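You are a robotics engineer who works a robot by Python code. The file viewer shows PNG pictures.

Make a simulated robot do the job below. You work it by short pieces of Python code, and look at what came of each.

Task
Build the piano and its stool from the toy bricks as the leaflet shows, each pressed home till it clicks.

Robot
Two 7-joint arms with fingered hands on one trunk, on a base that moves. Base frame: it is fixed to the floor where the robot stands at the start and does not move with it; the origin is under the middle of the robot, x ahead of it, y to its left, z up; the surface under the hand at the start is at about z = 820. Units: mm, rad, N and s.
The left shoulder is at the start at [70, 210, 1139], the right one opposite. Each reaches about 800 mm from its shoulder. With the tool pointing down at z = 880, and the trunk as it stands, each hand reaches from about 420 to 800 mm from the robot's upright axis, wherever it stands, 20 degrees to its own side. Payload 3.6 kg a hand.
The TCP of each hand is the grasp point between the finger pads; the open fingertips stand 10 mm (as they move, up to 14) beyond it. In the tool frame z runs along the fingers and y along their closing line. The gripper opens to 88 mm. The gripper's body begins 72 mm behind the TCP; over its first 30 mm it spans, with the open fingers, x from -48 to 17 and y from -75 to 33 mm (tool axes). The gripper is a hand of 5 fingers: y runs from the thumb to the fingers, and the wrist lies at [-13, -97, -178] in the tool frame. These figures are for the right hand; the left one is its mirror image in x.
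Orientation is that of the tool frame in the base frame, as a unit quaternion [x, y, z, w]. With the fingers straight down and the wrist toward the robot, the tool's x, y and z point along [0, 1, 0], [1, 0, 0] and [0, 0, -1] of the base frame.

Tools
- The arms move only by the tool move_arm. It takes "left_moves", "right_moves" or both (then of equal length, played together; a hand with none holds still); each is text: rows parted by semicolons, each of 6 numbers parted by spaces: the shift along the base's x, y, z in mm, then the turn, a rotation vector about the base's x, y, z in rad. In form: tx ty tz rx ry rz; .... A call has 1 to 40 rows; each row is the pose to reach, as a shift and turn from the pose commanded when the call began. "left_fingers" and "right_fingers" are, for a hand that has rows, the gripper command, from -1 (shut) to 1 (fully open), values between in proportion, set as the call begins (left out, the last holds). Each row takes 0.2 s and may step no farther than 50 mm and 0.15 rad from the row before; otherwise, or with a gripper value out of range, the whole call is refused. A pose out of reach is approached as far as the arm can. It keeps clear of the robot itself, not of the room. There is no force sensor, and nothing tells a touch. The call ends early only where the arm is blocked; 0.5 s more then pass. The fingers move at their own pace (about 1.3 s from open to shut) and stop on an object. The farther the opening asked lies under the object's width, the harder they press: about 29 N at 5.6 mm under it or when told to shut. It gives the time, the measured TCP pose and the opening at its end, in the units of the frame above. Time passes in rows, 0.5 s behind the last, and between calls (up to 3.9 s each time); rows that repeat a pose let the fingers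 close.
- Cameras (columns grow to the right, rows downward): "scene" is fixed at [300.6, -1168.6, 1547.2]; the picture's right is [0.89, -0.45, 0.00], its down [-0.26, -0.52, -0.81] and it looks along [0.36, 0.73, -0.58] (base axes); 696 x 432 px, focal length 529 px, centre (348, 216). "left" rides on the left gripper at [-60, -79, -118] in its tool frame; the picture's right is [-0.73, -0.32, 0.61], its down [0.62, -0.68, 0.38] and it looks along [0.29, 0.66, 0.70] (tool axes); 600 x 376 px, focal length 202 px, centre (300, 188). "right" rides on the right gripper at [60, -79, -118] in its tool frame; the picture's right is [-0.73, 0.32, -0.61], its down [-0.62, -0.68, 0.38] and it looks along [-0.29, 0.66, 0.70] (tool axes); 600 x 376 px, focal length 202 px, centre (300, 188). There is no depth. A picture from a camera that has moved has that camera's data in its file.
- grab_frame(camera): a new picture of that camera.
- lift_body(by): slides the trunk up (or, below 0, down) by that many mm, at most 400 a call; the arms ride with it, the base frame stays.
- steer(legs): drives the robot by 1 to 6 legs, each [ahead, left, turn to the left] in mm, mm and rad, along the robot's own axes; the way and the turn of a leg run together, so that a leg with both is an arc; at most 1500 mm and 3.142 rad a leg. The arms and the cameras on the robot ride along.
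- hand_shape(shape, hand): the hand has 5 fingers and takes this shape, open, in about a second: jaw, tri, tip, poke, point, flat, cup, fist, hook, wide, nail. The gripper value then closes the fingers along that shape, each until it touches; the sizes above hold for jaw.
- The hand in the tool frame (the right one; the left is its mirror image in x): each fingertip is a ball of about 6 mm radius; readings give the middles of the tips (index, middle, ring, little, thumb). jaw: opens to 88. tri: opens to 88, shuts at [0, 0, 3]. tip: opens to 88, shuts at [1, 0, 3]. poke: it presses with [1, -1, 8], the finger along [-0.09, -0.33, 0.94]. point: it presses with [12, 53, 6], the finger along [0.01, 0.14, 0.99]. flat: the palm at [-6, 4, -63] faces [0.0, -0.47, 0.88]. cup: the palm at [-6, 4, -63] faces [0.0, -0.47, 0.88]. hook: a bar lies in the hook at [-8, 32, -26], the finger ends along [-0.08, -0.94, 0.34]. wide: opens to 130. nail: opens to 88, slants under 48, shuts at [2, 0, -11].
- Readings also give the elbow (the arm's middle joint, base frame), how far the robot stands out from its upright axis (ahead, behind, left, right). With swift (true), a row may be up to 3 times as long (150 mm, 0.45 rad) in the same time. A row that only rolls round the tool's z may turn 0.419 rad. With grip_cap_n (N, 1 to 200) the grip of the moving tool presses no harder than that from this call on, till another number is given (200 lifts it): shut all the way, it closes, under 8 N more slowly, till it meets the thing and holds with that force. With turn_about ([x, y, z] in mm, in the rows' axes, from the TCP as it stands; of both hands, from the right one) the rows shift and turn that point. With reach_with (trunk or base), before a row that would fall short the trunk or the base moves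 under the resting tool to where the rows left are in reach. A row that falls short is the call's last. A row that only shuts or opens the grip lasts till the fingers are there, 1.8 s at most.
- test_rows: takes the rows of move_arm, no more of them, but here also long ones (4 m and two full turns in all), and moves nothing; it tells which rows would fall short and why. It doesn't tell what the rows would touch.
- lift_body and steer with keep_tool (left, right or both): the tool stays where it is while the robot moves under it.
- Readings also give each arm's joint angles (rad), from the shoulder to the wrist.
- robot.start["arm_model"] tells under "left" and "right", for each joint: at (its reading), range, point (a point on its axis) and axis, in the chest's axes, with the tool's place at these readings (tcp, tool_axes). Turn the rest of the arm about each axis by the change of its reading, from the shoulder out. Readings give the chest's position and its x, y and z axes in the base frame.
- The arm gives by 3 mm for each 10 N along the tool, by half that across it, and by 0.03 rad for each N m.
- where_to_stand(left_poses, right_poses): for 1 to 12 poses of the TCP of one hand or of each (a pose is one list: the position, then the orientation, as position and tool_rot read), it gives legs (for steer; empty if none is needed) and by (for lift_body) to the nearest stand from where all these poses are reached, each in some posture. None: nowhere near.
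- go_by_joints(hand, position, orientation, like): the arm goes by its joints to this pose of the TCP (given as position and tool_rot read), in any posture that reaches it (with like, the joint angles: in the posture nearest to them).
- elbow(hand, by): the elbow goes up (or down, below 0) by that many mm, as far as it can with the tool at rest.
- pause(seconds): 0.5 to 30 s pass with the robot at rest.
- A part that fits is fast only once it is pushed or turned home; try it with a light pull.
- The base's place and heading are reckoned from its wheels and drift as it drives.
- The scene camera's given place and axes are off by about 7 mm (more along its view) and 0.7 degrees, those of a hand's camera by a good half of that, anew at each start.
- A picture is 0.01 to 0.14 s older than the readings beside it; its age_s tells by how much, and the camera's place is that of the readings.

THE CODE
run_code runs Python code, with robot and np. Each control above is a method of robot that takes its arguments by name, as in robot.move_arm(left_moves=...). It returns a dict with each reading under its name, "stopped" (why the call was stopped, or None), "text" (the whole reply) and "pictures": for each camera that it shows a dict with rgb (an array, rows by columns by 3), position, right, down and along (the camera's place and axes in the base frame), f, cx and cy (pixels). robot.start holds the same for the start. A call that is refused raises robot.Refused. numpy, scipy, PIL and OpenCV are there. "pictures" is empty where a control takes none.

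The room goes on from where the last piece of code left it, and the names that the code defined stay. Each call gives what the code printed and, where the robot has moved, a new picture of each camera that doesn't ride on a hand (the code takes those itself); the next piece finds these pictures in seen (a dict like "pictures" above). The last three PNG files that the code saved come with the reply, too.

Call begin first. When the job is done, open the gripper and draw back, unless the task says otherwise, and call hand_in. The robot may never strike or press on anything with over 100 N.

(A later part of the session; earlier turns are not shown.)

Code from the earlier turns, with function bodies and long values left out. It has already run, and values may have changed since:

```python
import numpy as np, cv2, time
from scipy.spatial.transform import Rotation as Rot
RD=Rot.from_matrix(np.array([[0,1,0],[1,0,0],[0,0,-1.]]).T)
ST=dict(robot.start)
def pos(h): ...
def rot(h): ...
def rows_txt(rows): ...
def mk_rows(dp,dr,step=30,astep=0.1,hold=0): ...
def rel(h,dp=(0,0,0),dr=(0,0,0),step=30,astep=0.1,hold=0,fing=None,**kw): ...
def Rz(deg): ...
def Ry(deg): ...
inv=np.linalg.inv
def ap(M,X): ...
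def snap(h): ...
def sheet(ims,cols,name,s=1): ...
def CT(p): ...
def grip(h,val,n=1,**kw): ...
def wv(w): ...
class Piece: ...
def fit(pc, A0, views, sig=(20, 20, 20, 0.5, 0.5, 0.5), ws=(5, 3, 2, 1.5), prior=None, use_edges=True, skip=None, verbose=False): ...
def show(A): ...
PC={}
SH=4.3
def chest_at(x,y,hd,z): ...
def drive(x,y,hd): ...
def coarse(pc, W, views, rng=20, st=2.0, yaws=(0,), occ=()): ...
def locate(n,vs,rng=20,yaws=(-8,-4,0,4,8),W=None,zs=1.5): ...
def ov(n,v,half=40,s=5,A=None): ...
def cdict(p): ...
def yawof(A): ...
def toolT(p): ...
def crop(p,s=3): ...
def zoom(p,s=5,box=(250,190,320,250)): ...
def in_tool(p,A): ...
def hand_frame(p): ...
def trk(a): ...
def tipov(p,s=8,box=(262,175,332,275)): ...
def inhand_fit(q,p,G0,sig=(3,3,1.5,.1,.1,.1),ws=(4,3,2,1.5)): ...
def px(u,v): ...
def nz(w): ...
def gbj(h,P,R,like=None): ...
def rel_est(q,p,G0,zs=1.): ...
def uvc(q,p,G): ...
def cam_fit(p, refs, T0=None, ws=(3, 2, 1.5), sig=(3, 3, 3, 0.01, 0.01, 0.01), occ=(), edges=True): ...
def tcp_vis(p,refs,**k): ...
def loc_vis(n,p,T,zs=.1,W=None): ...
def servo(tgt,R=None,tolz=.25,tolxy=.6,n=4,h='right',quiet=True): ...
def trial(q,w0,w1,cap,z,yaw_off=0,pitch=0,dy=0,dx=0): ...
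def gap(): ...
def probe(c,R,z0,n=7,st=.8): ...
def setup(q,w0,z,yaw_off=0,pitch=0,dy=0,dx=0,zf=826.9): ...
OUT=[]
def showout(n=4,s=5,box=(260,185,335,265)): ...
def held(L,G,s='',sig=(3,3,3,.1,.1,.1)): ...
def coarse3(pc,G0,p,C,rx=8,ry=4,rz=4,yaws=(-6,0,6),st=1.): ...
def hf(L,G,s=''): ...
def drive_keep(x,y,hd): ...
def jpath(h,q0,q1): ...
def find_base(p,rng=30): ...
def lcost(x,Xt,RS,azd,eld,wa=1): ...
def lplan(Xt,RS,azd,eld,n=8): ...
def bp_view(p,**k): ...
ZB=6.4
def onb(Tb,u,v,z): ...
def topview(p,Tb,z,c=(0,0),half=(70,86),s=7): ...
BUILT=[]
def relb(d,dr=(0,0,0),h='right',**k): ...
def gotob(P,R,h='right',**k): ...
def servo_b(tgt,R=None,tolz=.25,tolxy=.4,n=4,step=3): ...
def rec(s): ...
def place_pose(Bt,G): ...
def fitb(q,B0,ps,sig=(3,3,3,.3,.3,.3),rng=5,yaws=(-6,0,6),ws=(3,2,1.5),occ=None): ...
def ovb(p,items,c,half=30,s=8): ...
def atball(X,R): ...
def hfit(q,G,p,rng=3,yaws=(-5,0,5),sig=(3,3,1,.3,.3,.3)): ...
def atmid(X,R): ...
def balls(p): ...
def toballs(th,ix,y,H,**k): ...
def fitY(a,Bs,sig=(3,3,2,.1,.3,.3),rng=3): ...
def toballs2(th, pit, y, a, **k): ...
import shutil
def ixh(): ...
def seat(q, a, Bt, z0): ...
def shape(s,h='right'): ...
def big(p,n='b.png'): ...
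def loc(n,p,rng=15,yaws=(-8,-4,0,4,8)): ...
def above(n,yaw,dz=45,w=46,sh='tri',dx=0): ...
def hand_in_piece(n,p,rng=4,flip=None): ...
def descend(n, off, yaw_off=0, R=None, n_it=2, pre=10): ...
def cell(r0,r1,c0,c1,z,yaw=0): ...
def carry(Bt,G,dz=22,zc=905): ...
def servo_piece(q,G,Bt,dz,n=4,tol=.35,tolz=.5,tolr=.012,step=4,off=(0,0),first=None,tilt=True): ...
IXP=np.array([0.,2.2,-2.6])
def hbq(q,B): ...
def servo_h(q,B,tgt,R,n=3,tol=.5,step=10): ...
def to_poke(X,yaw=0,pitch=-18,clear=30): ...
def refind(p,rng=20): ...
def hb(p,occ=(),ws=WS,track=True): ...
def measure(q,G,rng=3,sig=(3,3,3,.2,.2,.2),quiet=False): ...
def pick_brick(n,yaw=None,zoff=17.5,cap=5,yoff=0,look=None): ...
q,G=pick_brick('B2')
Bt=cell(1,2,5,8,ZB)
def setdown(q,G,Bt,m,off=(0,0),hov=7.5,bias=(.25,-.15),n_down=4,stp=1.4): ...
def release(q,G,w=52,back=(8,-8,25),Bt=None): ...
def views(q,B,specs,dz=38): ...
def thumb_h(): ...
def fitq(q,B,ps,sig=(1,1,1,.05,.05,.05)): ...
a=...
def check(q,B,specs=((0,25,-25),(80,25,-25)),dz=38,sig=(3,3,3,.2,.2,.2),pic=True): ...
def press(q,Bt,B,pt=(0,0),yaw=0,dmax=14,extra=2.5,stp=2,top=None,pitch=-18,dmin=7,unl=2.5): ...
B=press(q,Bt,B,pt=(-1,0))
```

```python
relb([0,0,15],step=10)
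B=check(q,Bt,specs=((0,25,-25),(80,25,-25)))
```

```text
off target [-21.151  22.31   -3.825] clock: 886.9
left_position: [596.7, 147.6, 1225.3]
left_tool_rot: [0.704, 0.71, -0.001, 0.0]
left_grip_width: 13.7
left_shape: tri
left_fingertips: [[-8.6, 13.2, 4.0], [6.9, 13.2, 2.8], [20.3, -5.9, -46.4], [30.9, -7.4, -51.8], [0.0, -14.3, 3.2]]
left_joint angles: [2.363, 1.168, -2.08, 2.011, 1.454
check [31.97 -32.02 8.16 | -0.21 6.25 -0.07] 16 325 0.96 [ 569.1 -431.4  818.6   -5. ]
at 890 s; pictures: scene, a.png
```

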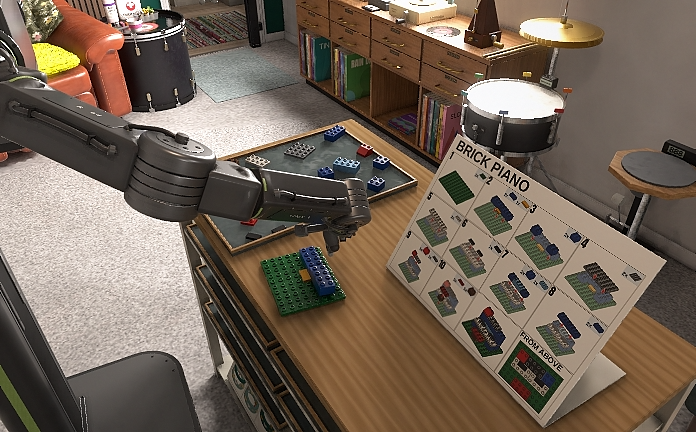

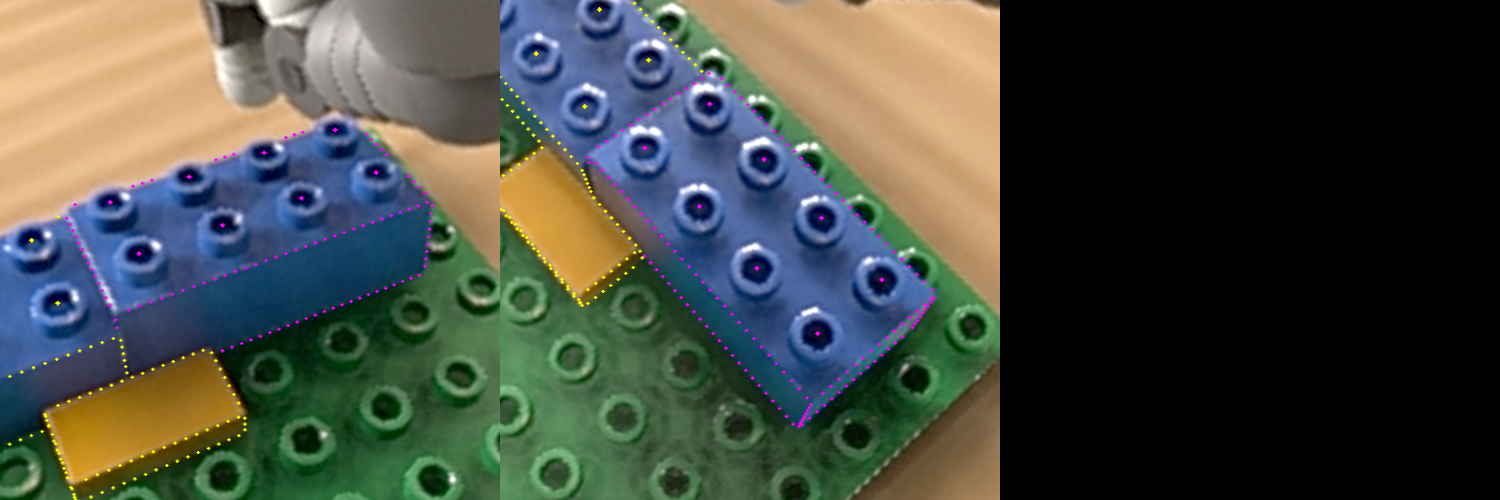

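```python
def goto(h,P=None,R=None,step=30,astep=0.1,hold=0,fing=None,test=False,**kw):
    dp=np.zeros(3) if P is None else np.array(P,float)-pos(h)
    dr=np.zeros(3) if R is None else (R*rot(h).inv()).as_rotvec()
    if test:
        return robot.test_rows(**{h+'_moves':rows_txt(mk_rows(dp,dr,50,0.15)[:40])})['text']
    r=rel(h,dp,dr,step,astep,hold,fing,**kw)
    if P is not None and np.linalg.norm(pos(h)-P)>4: print('OFF TARGET',pos(h)-P,r['stopped'],ST[h+'_joint angles'], r['text'][r['text'].find('chest axes')+80:][:300])
    return r
IXP=np.array([-0.3,2.2,-2.6])
def press(q,Bt,B,pt=(0,0),yaw=0,dmax=14,extra=2.5,stp=2,top=None,pitch=-16,dmin=7,verbose=True):
    top=q.h if top is None else top
    X=ap(B,[pt[0],pt[1],top]);X[:2]=.5*(X[:2]+ap(Bt,[pt[0],pt[1],top])[:2])
    pocket=(top==q.h and q.kind!='tile');X[2]+=6.1+(6 if pocket else 3)
    R=Rz(yaw)*Ry(pitch)
    if ST['right_shape']!='poke':to_poke(X,yaw,pitch)
    else: gotob(X-R.apply(IXP)+[0,0,12],R,step=20,astep=.14)
    p,H=servo_h(q,B,X-R.apply(IXP),R);z0=H[2,3];cmd=0;home=None;b0=p['bw']
    d0=(4 if pocket else 1);relb([0,0,-d0],step=2.5);cmd=d0
    for i in range(16):
        r=relb([0,0,-stp],step=stp);cmd+=stp
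        p,H=hbq(q,B);c=[seat(q,p,Bt,z) for z in ([B[2,3],Bt[2,3]] if B[2,3]>Bt[2,3]+.8 else [B[2,3]])]
        B,inf=max(c,key=lambda t:t[1]['inl']+.03*t[1]['ns']);df=cmd-(z0-H[2,3])
        if verbose:print('cmd %.1f give %.1f ball'%(cmd,df),balls(p)[0].round(1),show(B),inf['ns'],inf['inl'],r['stopped'] or '')
        if home is None and B[2,3]<Bt[2,3]+.35:home=df
        if df>dmax or r['stopped'] or (home is not None and df>max(home+extra,dmin)):break
    OUT.append(p)
    relb([0,0,max(df-3,0)],step=2);p,H=hbq(q,B)
    e=balls(p)[0]-ap(H,IXP);e[2]=0;print('tip off neutral',e.round(1))
    relb(e+[0,0,3],step=1,hold=0);relb([0,0,14],step=3,hold=1);p,H=hbq(q,B);print('plate moved',(p['bw']-b0).round(1))
    return B
B=press(q,Bt,B,pt=(-8,8),top=q.h+SH,dmax=12)
B=check(q,B,specs=((10,20,-15),(80,25,-25)))
```

```text
cmd 3.0 give 0.7 ball [ 25.9 -23.1  38.8] [32.06 -32.02 8.08 | -0.10 6.43 0.10] 2 0.94 
cmd 5.0 give 2.0 ball [ 25.  -23.6  38.3] [32.04 -32.00 8.34 | -0.16 5.87 0.08] 2 0.89 
cmd 7.0 give 4.3 ball [ 24.7 -23.9  38.5] [32.06 -32.01 8.43 | -0.08 5.66 0.07] 2 0.95 
cmd 9.0 give 6.2 ball [ 24.6 -23.9  38.4] [32.04 -32.01 8.31 | -0.18 5.96 0.08] 2 0.91 
cmd 11.0 give 8.2 ball [ 24.8 -23.9  38.4] [32.04 -32.00 8.26 | -0.13 6.05 0.17] 2 0.96 
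cmd 13.0 give 8.3 ball [ 22.5 -24.1  36.5] [32.04 -32.13 6.75 | 0.59 0.12 0.32] 2 0.89 
cmd 15.0 give 10.3 ball [ 23.5 -23.4  36.1] [32.05 -32.00 7.00 | -0.93 0.02 0.10] 2 0.86 
cmd 17.0 give 12.2 ball [ 22.8 -23.3  36.1] [32.01 -32.00 6.78 | -0.93 0.43 0.08] 2 0.88 
tip off neutral [-1.1 -0.1  0. ]
plate moved [-0.5  0.  -1.2  0. ]
check [32.12 -32.01 6.74 | -1.03 -0.07 -0.04] 16 320 0.97 [ 569.4 -430.8  818.4   -5. ]
at 907 s; pictures: scene, a.png
```

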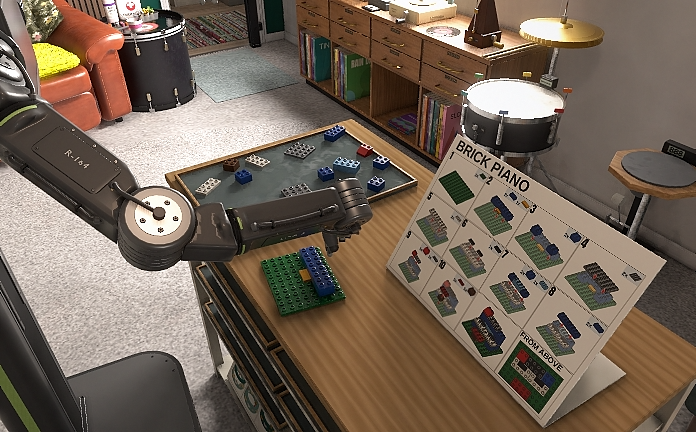

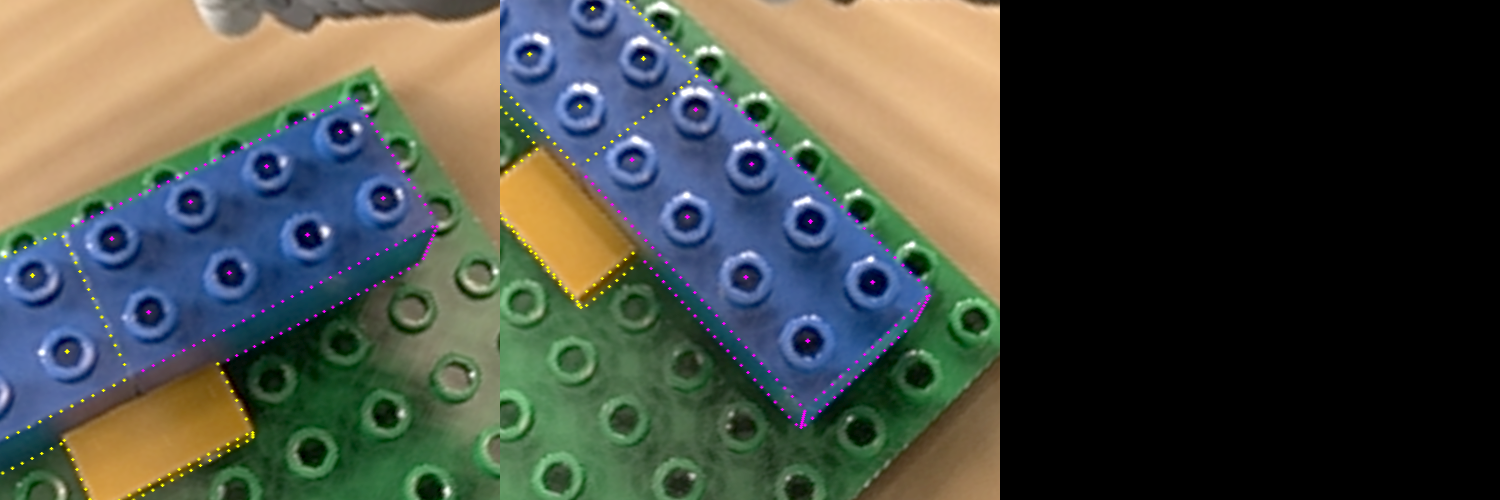

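```python
B=press(q,Bt,B,pt=(0,-16),dmax=12,dmin=11)
B=check(q,B,specs=((10,20,-15),(80,25,-25)))
q.B=Bt.copy();BUILT.append(q)
q1=PC['B1'];BUILT.remove(q1);B1_=check(q1,q1.B,specs=((70,25,-25),(0,25,-25)));BUILT.append(q1)
```

```text
cmd 6.0 give 0.6 ball [ 33.4 -47.6  32.9] [32.07 -32.01 6.75 | -0.95 0.19 0.10] 6 0.91 
cmd 8.0 give 2.6 ball [ 33.4 -47.3  32.9] [32.07 -32.01 6.71 | -0.97 0.27 0.08] 5 0.86 
cmd 10.0 give 4.5 ball [ 33.5 -47.2  32.8] [32.04 -31.99 6.72 | -0.90 0.25 0.03] 5 0.84 
cmd 12.0 give 5.8 ball [ 33.2 -47.4  32.1] [32.00 -32.02 6.42 | -0.09 1.03 -0.01] 5 0.93 
cmd 14.0 give 7.7 ball [ 33.7 -47.5  32. ] [31.95 -32.06 6.43 | -0.20 1.04 -0.01] 5 0.9 
cmd 16.0 give 9.7 ball [ 33.5 -47.4  32.1] [31.97 -32.02 6.52 | -0.18 0.97 -0.01] 5 0.93 
cmd 18.0 give 12.0 ball [ 33.4 -47.4  32.3] [31.98 -32.07 6.52 | -0.25 0.95 0.03] 5 0.92 
tip off neutral [0.3 0.1 0. ]
plate moved [ 0.8 -0.3  1.3 -0.3]
check [32.13 -32.00 6.42 | -0.14 0.51 0.02] 16 329 0.97 [ 568.1 -429.5  818.2   -5.4]
check [32.04 32.10 6.14 | 0.39 -0.28 0.07] 16 321 0.97 [ 569.6 -430.7  818.2   -5.2]
at 927 s; pictures: scene, a.png
```

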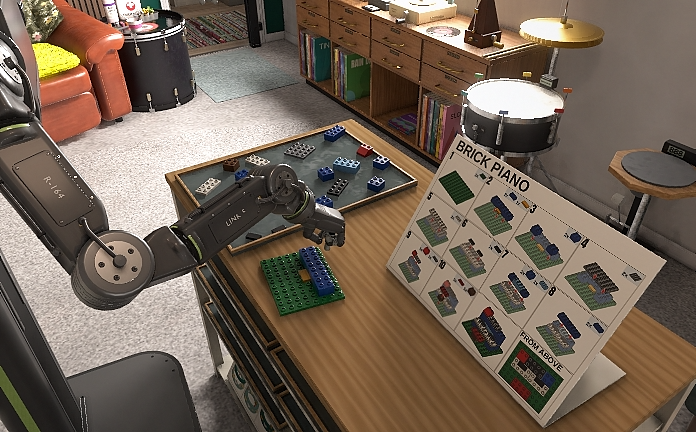

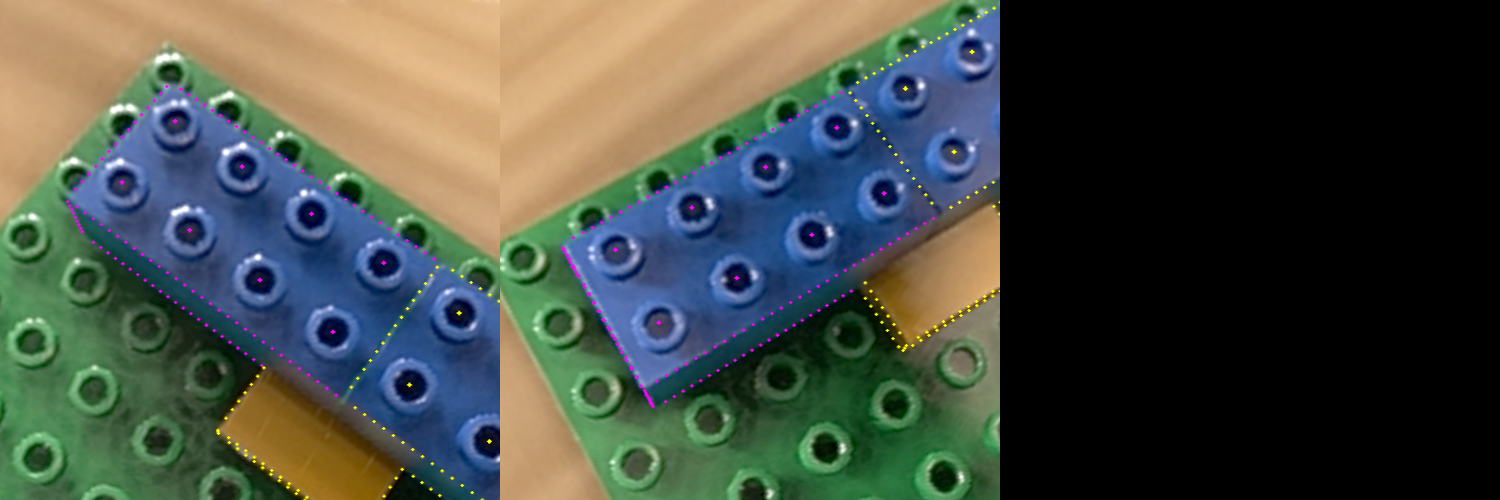

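```python
BUILT.remove(q)
B=press(q,Bt,B,pt=(-8,-8),top=q.h+SH,dmax=12,dmin=11,stp=2.5)
B=check(q,B,specs=((10,20,-15),(80,25,-25)));BUILT.append(q);print(ST['right_joint angles'])
```

```text
cmd 3.5 give 0.5 ball [ 26.3 -40.2  35.3] [32.01 -31.93 6.36 | 0.12 0.79 -0.08] 4 0.91 
cmd 6.0 give 1.9 ball [ 26.1 -39.6  34.2] [31.96 -32.06 6.56 | -0.38 0.76 -0.02] 4 0.92 
cmd 8.5 give 3.9 ball [ 26.5 -39.8  33.7] [31.94 -32.05 6.37 | -0.17 0.44 -0.04] 4 0.94 
cmd 11.0 give 6.1 ball [ 25.7 -39.4  33.6] [31.94 -32.12 6.42 | -0.24 0.40 -0.01] 4 0.95 
cmd 13.5 give 8.4 ball [ 24.7 -39.4  34.2] [32.02 -32.01 6.28 | 0.03 0.24 -0.03] 4 0.89 
cmd 16.0 give 10.6 ball [ 25.3 -39.3  33.9] [32.00 -31.97 6.19 | 0.12 0.29 0.03] 4 0.84 
cmd 18.5 give 13.1 ball [ 26.1 -39.6  34. ] [32.00 -32.03 6.32 | -0.11 0.11 0.05] 4 0.91 
tip off neutral [-0.5 -0.1  0. ]
plate moved [-0.7 -0.2 -0.7 -0.1]
check [32.08 -31.95 6.39 | -0.02 -0.16 -0.06] 16 322 0.97 [ 567.8 -430.1  819.1   -5.3]
[0.698, 0.787, -0.731, 1.119, 1.641, -1.236, -1.342]
at 943 s; pictures: scene, a.png
```

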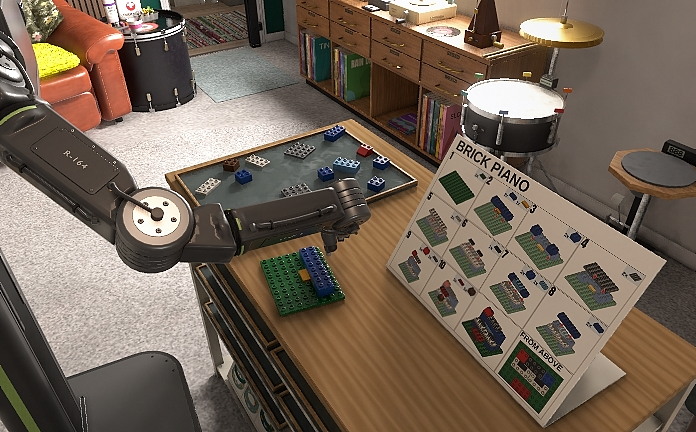

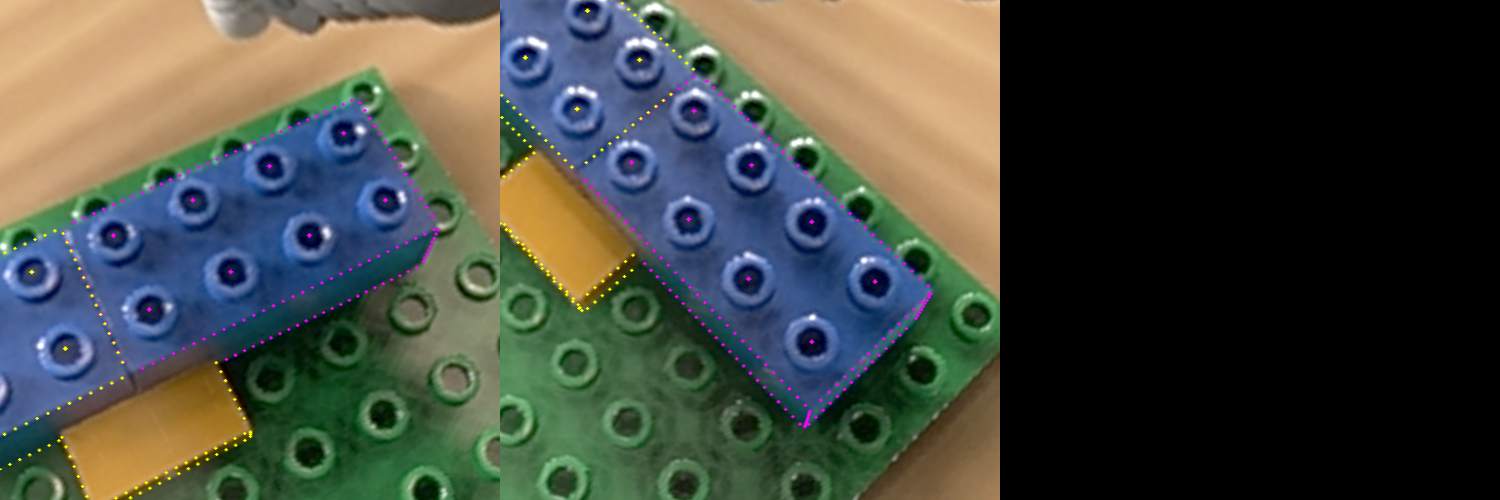

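```python
gotob([0,40,95],Rz(20),step=25,astep=.14)
q,G=pick_brick('b1',yoff=1.0);print(ST['right_joint angles'])
```

```text
OFF TARGET [0.998 0.893 4.5  ] None [0.822, 0.065, -1.283, 1.527, 0.246, -1.391, 1.075] .0]]
b1 [579.43 -30.26 824.45 | -0.06 0.01 13.99] sc 0.79 137 3 0.97 [0.176 0.139 0.403]
b1 [579.42 -30.26 824.47 | -0.06 0.00 14.02] sc 0.75 138 3 0.97 [0.176 0.139 0.403]
b1 [579.43 -29.67 825.61 | 0.11 -0.02 13.94] sc 0.75 108 4 0.96 [0.21  0.145 0.332]
b1 [579.26 -30.46 825.35 | 0.13 0.02 13.80] sc 0.76 100 3 0.95 [0.256 0.155 0.38 ]
b1 [578.36 -29.35 825.86 | 0.11 -0.00 14.00] sc 0.77 100 3 0.93 [0.255 0.153 0.379]
hand in piece [-0.57 1.43 18.08 | 0.38 0.06 0.21]
shut 954.4 18.2 19.3 [-5.94 -1.21 -17.98 | 0.71 1.88 3.36] 2 0.93 [ 11.1  13.  -21.2] [4.4 2.5 2.3]
up8 955.3 15.3 20.2 [-6.25 -1.20 -17.31 | 0.54 2.76 3.63] 2 0.94 [ 11.1  12.3 -22.1] [4.4 4.1 2.4]
[0.785, 0.065, -1.391, 1.393, 0.204, -1.204, 1.148]
at 955 s; pictures: scene, a.png
```

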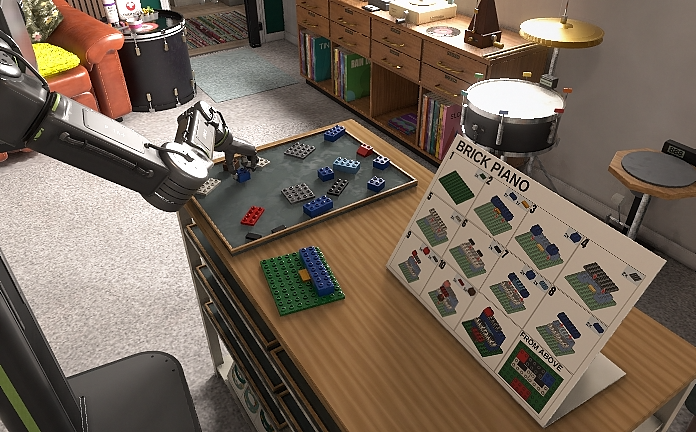

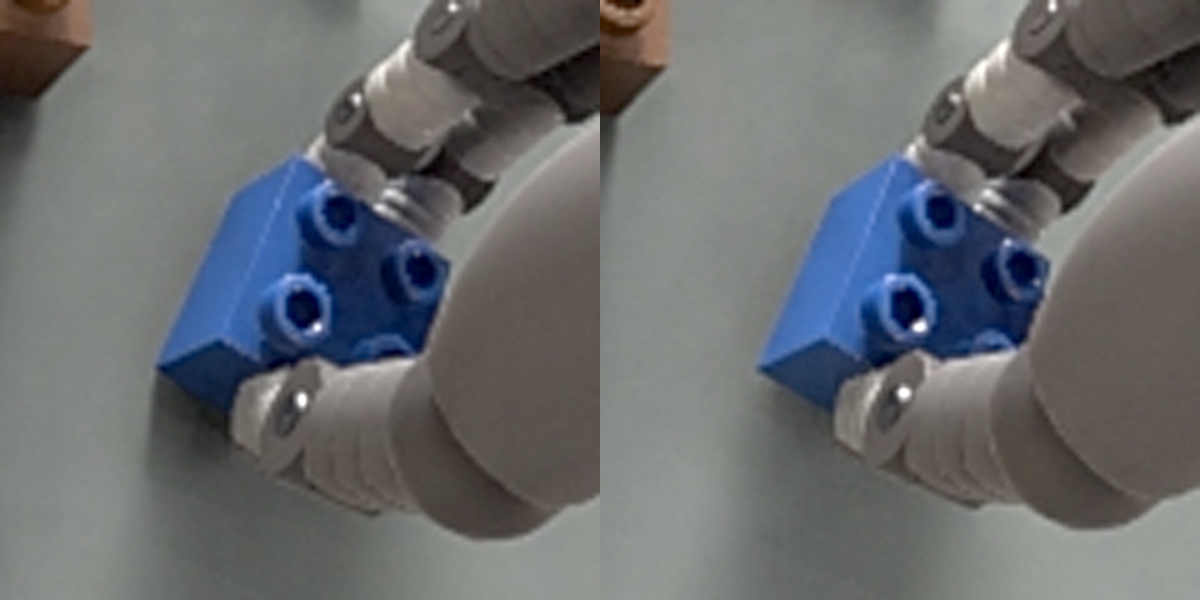

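```python
Bt=cell(3,4,1,2,ZB,90)
Bo=Bt.copy();Bo[0,3]-=6
P,R=place_pose(Bt,G);print(gotob(P+[0,0,30],R,test=True))
carry(Bo,G,dz=30)
m=measure(q,G);a,G,H,B=m;print(ST['right_joint angles'])
def pic(q,B,a,half=60,s=5): return ovb(a,[(q,B,(255,0,255))]+[(b,b.B,(255,255,0)) for b in BUILT if b is not q],B[:3,3]+[0,0,5],half,s)
sheet([pic(q,B,a)],1,'a.png')
```

```text
every row is in reach
right fingertips at the last pose, as now bent (base frame): [[563.0, -364.0, 869.0], [579.0, -364.0, 869.0], [589.0, -387.0, 925.0], [597.0, -389.0, 930.0], [567.0, -398.0, 868.0]]
OFF TARGET [-3.995 -0.54   0.5  ] None [0.965, 1.051, -1.374, 1.574, 1.963, -0.871, -1.234] ]]
t 960.4 gap 20.2 G [-5.92 -1.45 -18.53 | -0.11 2.68 3.55] 2 0.99  B [-6.74 48.99 34.39 | -0.74 0.00 89.86] 37 0.95 [ 568.4 -431.   819.1   -5.4]
[0.913, 0.988, -1.37, 1.477, 1.963, -0.85, -1.302]
at 960 s; pictures: scene, a.png
```

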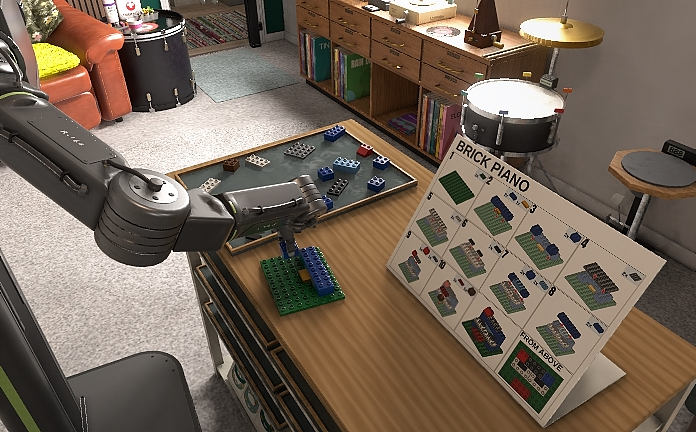

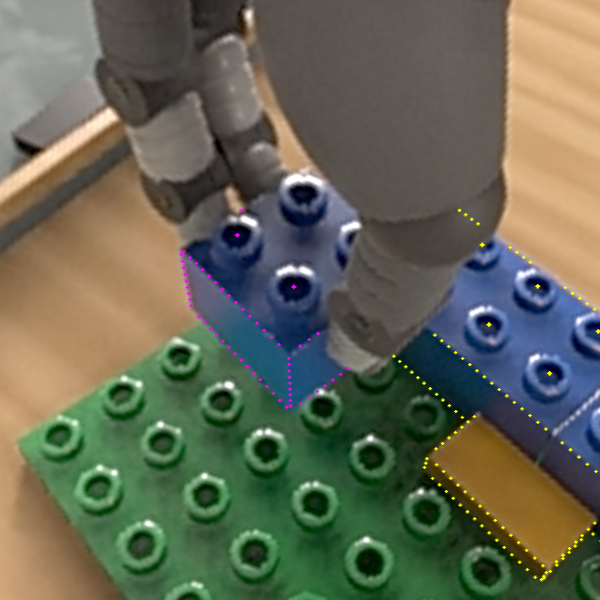

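```python
CAMD=np.array([-79,60,136.]);CAMD/=np.linalg.norm(CAMD)
def sv(q,G,Bh,n=3,tol=.3,tolz=.6,tolr=.01,step=4,first=None,gain=1.):
    for i in range(n+1):
        if i==0 and first is not None:p=first;H=p['Hb']
        else:
            p=snap('right');H=hb(p,occ=[(q,inv(CT(p))@hand_frame(p)@G)])
        B=H@G;e=Bh[:3,3]-B[:3,3];er=Rot.from_matrix(Bh[:3,:3]@B[:3,:3].T).as_rotvec()
        if (np.hypot(e[0],e[1])<tol and abs(e[2])<tolz and np.linalg.norm(er)<tolr) or i==n:break
        if np.linalg.norm(er)<tolr*.6:er*=0
        Rr=Rot.from_rotvec(er);d=Bh[:3,3]+Rr.apply(H[:3,3]-B[:3,3])-H[:3,3]
        relb(d*(gain if np.linalg.norm(d)<1.5 else 1),er,step=step,hold=1)
    print('  sv',i,show(B),p['bw'].round(1));return p,H,B
def sh(Bt,x=0,y=0,z=0): B=Bt.copy();B[:3,3]+=[x,y,z];return B
def slip(q,G,p):
    C=inv(CT(p))@hand_frame(p);H=p['Hb']
    G2,inf=fit(q,G,[(p,C,[(b,inv(H)@b.B) for b in BUILT if b is not q])],sig=(.7,.7,.7,.02,.02,.02),ws=(3,2),use_edges=(q.kind=='tile'));return G2,inf
def setdown2(q,G,Bt,off=(0,0),first=None,hov=7.5,bias=.8,endz=1.8,res=.12):
    Gc=G.copy();Gc[:3,3]+=bias*CAMD
    p,H,B=sv(q,Gc,sh(Bt,off[0],off[1],hov+1),n=2,tol=.8,tolz=1.2,step=5,first=first)
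    G2,inf=slip(q,G,p);print('  slip',show(inv(G)@G2),inf['ns']);Gc=G2.copy();Gc[:3,3]+=bias*CAMD;G=G2
    p,H,B=sv(q,Gc,sh(Bt,off[0]*res,off[1]*res,hov-1.5),n=4,tol=.3,tolz=.8,step=2,first=p,gain=.8)
    OUT.append(p)
    for i in range(7):
        e=sh(Bt,off[0]*res,off[1]*res)[:3,3]-B[:3,3];dz=B[2,3]-Bt[2,3]
        if dz<endz+.4:break
        k=.7 if dz>4.6 else 0
        relb([e[0]*k,e[1]*k,-min(1.5,dz-endz)],step=1.5,hold=0)
        p=snap('right');H=hb(p,occ=[(q,inv(CT(p))@hand_frame(p)@G)]);B=H@Gc;G2,inf=slip(q,G,p)
        print('  down',show(B),'slip',(G2[:3,3]-G[:3,3]).round(1),p['bw'].round(1))
    OUT.append(p);return p,H@G2
def letgo(w=52):
    grip('right',wv(w),2);relb([0,0,14],step=6);relb([0,0,16],step=16)
p,B=setdown2(q,G,Bt,off=(-2,0),first=a)
letgo();showout(2,5,(215,160,345,290));shutil.copy('a.png','b.png')
B=check(q,sh(Bt,z=3.5),specs=((90,20,-20),(10,20,-20)))
```

```text
sv 2 [-2.23 48.33 14.76 | -0.12 -0.16 89.84] [ 569.4 -429.5  818.5   -5.3]
  slip [0.06 0.06 0.16 | -0.00 -0.36 0.20] 2
  sv 4 [-0.22 47.86 13.02 | -0.03 -0.19 90.04] [ 568.3 -429.7  818.5   -5.4]
  down [-0.41 47.99 10.89 | 0.04 -0.09 90.00] slip [-0.  0. -0.] [ 568.4 -429.9  819.8   -5.3]
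  down [-0.41 48.32 10.50 | -0.04 -0.12 89.99] slip [0.  0.  0.1] [ 568.4 -429.9  819.8   -5.3]
  down [0.18 48.48 9.33 | 0.05 -0.07 89.83] slip [0.2 0.1 0.4] [ 568.4 -430.9  820.    -5.2]
  down [0.10 48.43 9.10 | -0.08 -0.12 89.85] slip [ 0.1 -0.   0.2] [ 568.4 -431.   819.8   -5.2]
  down [0.09 48.53 8.34 | 0.04 0.05 89.84] slip [ 0.3 -0.   0.4] [ 568.9 -429.3  819.3   -5.1]
check [0.02 48.02 9.69 | -0.29 -0.28 90.03] 8 287 0.92 [ 568.5 -429.9  819.4   -5.1]
at 975 s; pictures: scene, b.png, a.png
```

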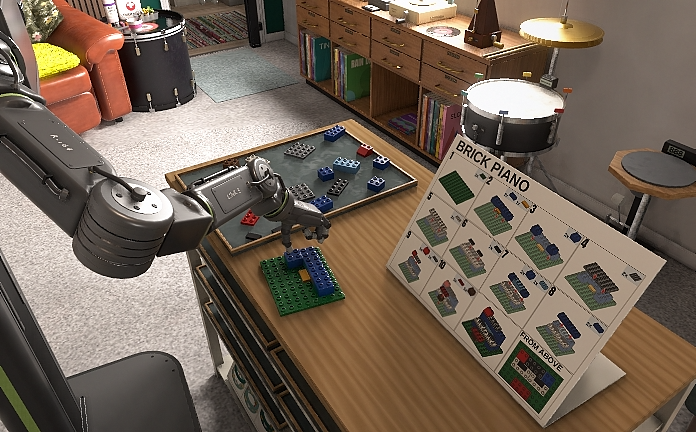

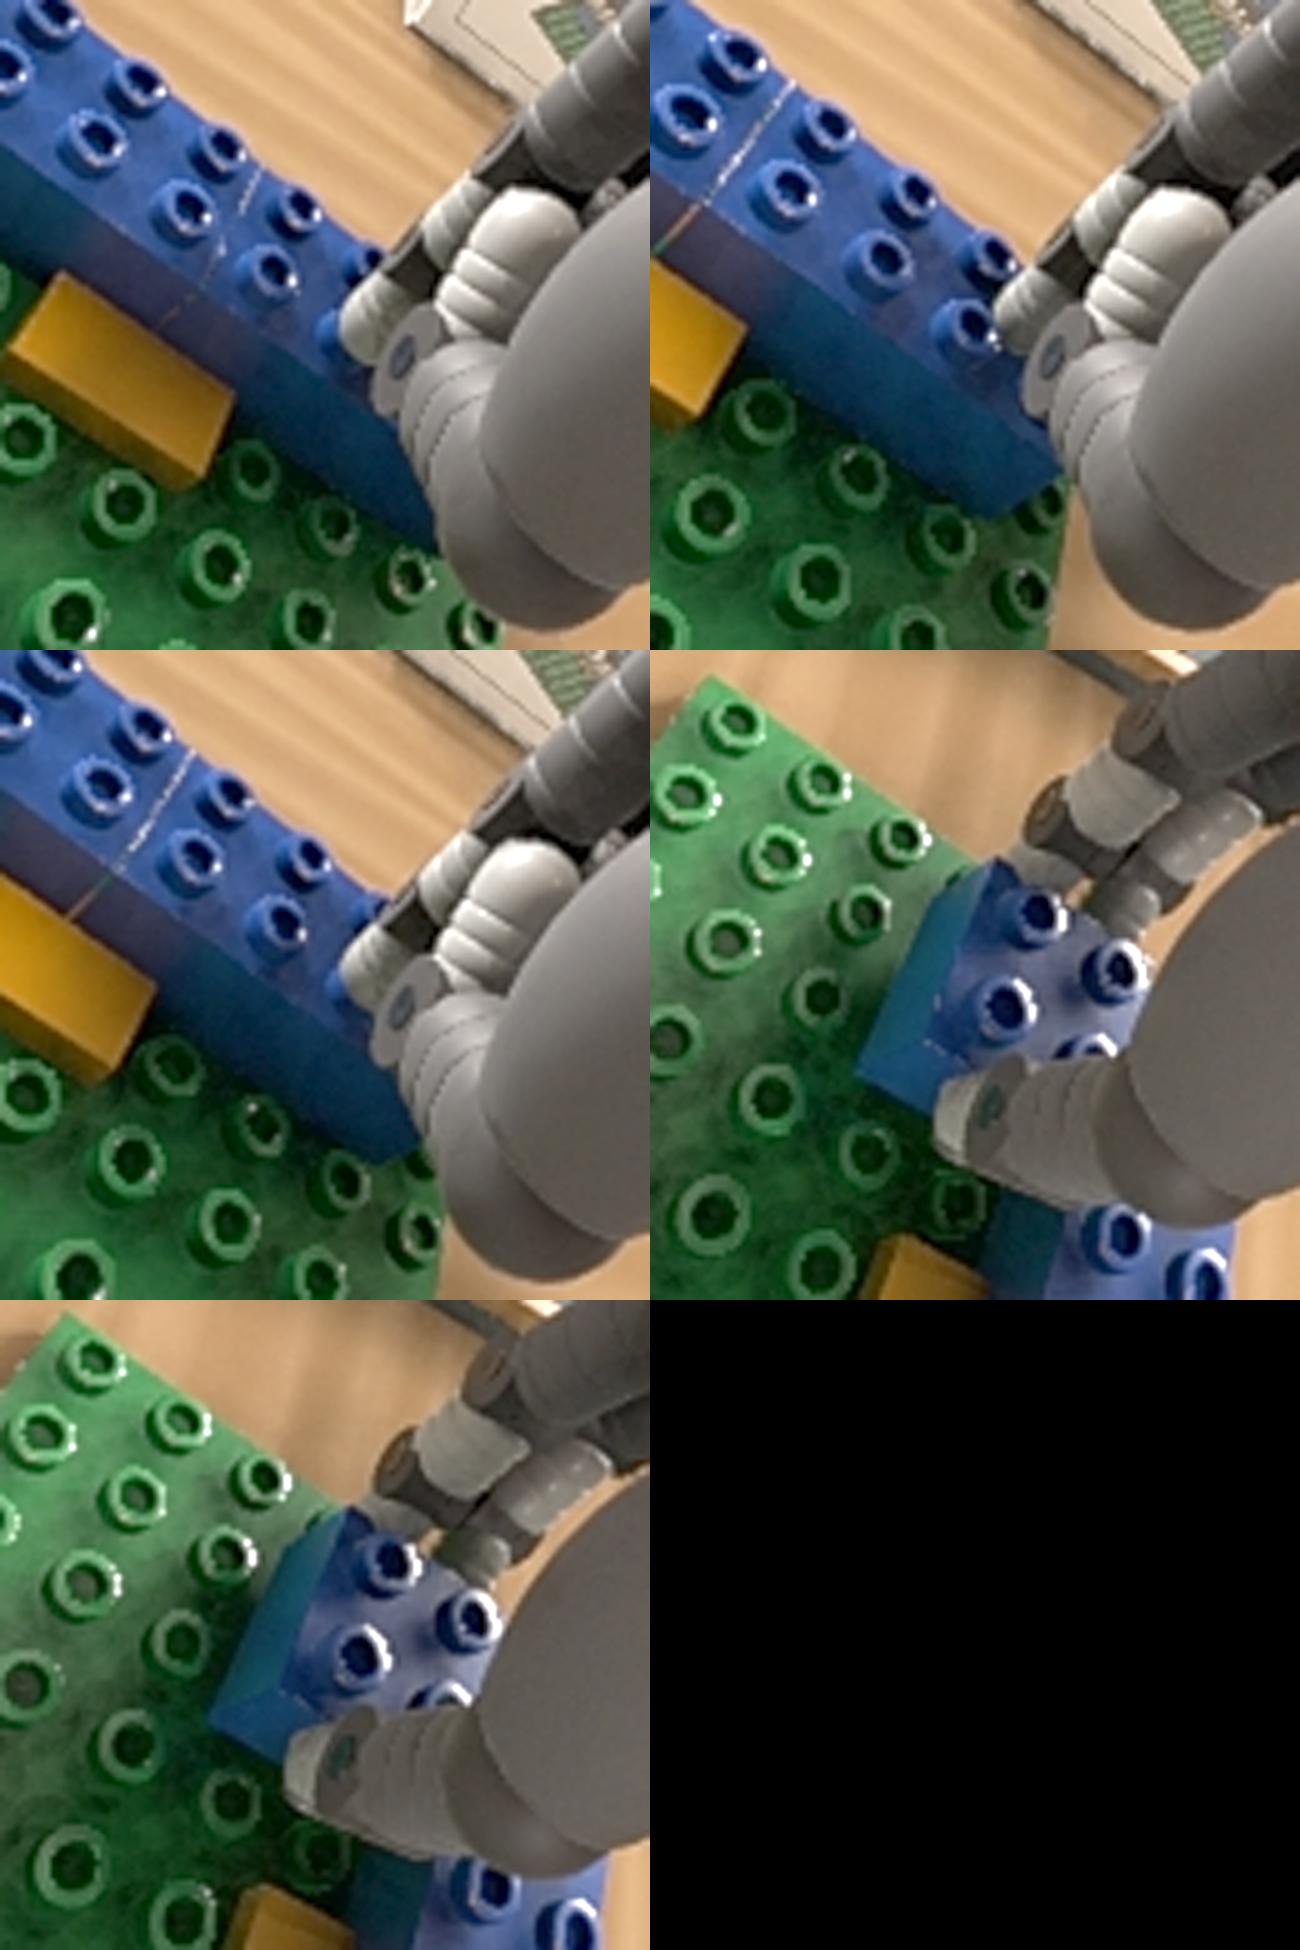

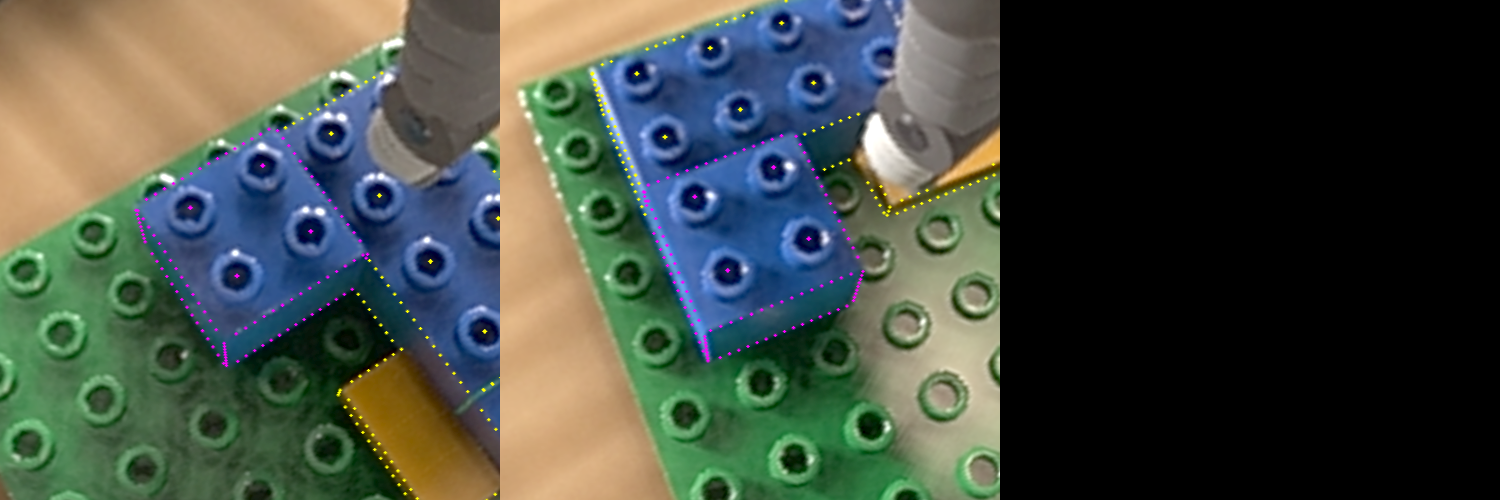

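```python
B=press(q,Bt,B,yaw=10,dmax=13,dmin=10.5,stp=2);OUT.clear()
B=check(q,B,specs=((10,20,-15),(80,25,-25)))
```

```text
cmd 6.0 give 0.0 ball [ 1.4 48.5 35.1] [0.09 47.92 9.27 | 0.40 -1.88 89.99] 1 0.93 
cmd 8.0 give 1.3 ball [ 1.2 49.4 34.4] [0.04 47.96 9.42 | 0.93 -0.97 90.05] 1 0.91 
cmd 10.0 give 3.1 ball [ 1.5 49.4 34.2] [0.11 47.99 9.20 | 1.69 -0.91 89.91] 1 0.96 
cmd 12.0 give 3.6 ball [ 0.5 49.7 33.7] [0.08 47.89 8.32 | 1.68 2.30 90.10] 1 0.86 
cmd 14.0 give 4.8 ball [ 0.1 49.9 33. ] [0.07 47.84 7.22 | 0.86 2.08 89.92] 1 0.83 
cmd 16.0 give 5.8 ball [ 0.3 48.6 32. ] [0.03 47.91 6.36 | 1.06 -1.77 89.90] 1 0.88 
cmd 18.0 give 7.7 ball [-0.2 48.5 31.9] [0.05 47.94 6.53 | -0.21 -1.94 89.93] 1 0.89 
cmd 20.0 give 9.6 ball [-1.  48.5 31.8] [0.05 47.96 6.59 | -0.25 -1.81 90.03] 1 0.89 
cmd 22.0 give 11.6 ball [-0.  48.7 30.7] [0.04 47.96 6.30 | -0.04 -1.95 89.97] 1 0.89 
re-finding base
   {'ns': 40, 'inl': 0.85} [5. 0.]
tip off neutral [6.4 0.4 0. ]
plate moved [ 8.8 -2.  -0.5 -0.9]
check [0.05 47.94 6.64 | 0.03 -0.05 90.20] 8 243 0.94 [ 577.4 -431.3  818.9   -5.9]
at 995 s; pictures: scene, a.png
```

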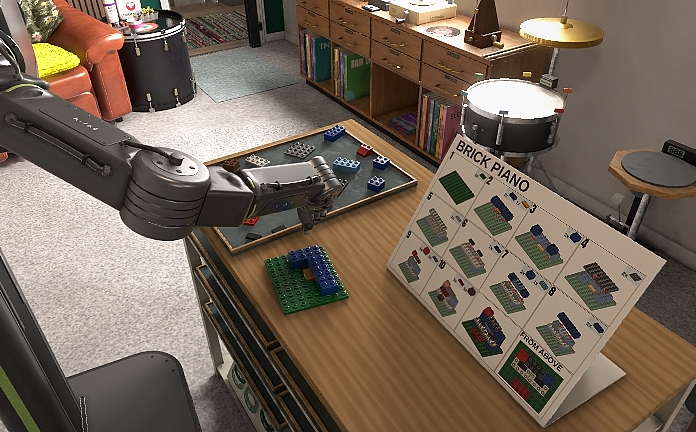

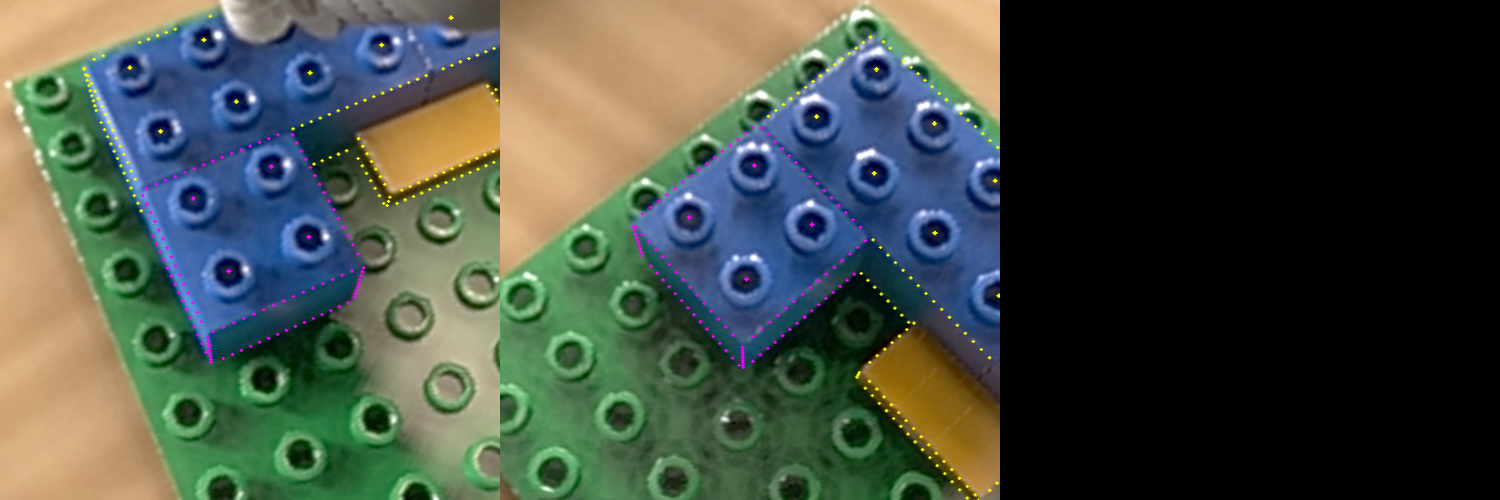

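```python
q.B=Bt.copy();BUILT.append(q)
def heights(ps,names=None):
    for b in BUILT:
        if b.kind=='tile' or (names and b.name not in names):continue
        occ=[(c,c.B) for c in BUILT if c is not b]
        try:
            B,inf=fit(b,b.B,[(x,inv(x['Tb']),occ) for x in ps],sig=(.1,.1,3,.05,.05,.003),ws=(2,1.5),use_edges=False)
            D=inv(b.B)@B;zc=ap(D,[[sx*b.a,sy*b.b,0] for sx in(1,-1) for sy in(1,-1)])[:,2]
            if inf['ns']:print(b.name,show(D),'corners',zc.round(2),inf['ns'],inf['inl'],inf['sd'][2:5].round(2))
        except Exception as e:print(b.name,'-',e)
ps=views(q,cell(2,2,4,5,ZB),[(75,30,-25),(40,30,-25),(0,35,-30),(-25,35,-25)],dz=40)
heights(ps)
```

```text
B1 [0.03 -0.03 -0.12 | -0.00 0.04 0.04] corners [-0.13 -0.13 -0.11 -0.11] 32 0.94 [0.1  0.18 0.22]
B2 [-0.01 -0.00 -0.07 | -0.00 -0.06 0.08] corners [-0.06 -0.05 -0.09 -0.08] 32 1.0 [0.09 0.16 0.21]
b1 [0.00 -0.00 -0.08 | 0.16 0.07 0.00] corners [-0.05 -0.14 -0.01 -0.1 ] 16 0.88 [0.13 0.24 0.24]
at 1001 s; pictures: scene
```

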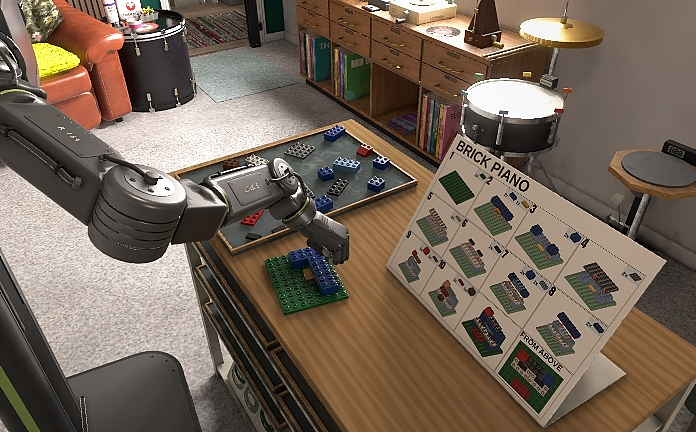

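```python
print(goto('right',[772,-113,843],Rz(2)*RD,test=True)[:200]);print(goto('right',[772,-113,843],Rz(92)*RD,test=True)[:200])
gotob([0,40,95],Rz(10),step=25,astep=.14)
a=above('b2',2);loc('b2',a)
for n in ('LB','K','G1','b4','B3'):
    try:loc(n,a,20)
    except Exception as e:print(n,e)
big(a)
def plan_view(c,half=110,s=3.5,hand=None):
    im=np.full((int(2*half*s),int(2*half*s),3),90,np.uint8)
    f=lambda X:np.c_[(c[1]-X[:,1]+half)*s,(c[0]-X[:,0]+half)*s].astype(np.int32)
    for n,b in PC.items():
        if b in BUILT or n=='BP':continue
        X=ap(b.W,[[b.a,b.b,0],[b.a,-b.b,0],[-b.a,-b.b,0],[-b.a,b.b,0]]);cv2.polylines(im,[f(X)],True,(255,255,255),1);cv2.putText(im,n,tuple(int(v) for v in f(b.W[None,:3,3])[0]),0,.5,(255,255,0),1)
    for (P,yaw,w) in hand or []:
        for x,y,r in ((w/2+6,8,7),(w/2+6,-7,7),(-w/2-7,0,8)):
            X=np.array(P)+Rz(yaw).apply([x,y,0]);cv2.circle(im,tuple(int(v) for v in f(X[None])[0]),int(r*s),(255,0,0),1)
    return im
P=PC['b2'].W[:3,3];sheet([plan_view(P,hand=[(P,2,46),(P,92,46)])],1,'a.png')
```

```text
right hand would fall short: row 8 (row 8: the arm is stretched; short by 25.0 mm and 0.035 rad; the last pose is in reach with the trunk moved by -50.0 mm; with reach_with the robot looks for a place
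right hand would fall short: row 12, 13, 14, 15 (row 12: the arm is stretched; short by 13.0 mm and 0.07 rad; no clear posture reaches the last pose from here; it does with the base 100.0 mm ahead and
b2 [770.29 -113.26 825.65 | 0.08 -0.08 2.95] sc 0.78 138 3 0.94 [0.189 0.145 0.44 ]
LB [835.64 -99.97 825.82 | -0.12 -0.03 41.52] sc 0.73 162 6 0.96 [0.204 0.293 0.398]
K [775.42 -174.94 824.98 | 0.04 -0.02 -48.24] sc 0.78 92 2 0.99 [0.304 0.085 0.374]
G1 [676.49 -155.89 825.40 | -0.05 0.04 1.63] sc 0.96 88 4 1.0 [0.054 0.206 0.456]
b4 [882.08 -190.39 826.16 | -0.00 0.00 24.77] sc 0.99 18 0 0.83 [2.29  2.348 2.402]
B3 [695.76 -236.59 824.88 | -0.27 -0.05 -76.66] sc 0.84 84 2 0.98 [0.959 0.069 0.952]
at 1009 s; pictures: scene, b.png, a.png
```

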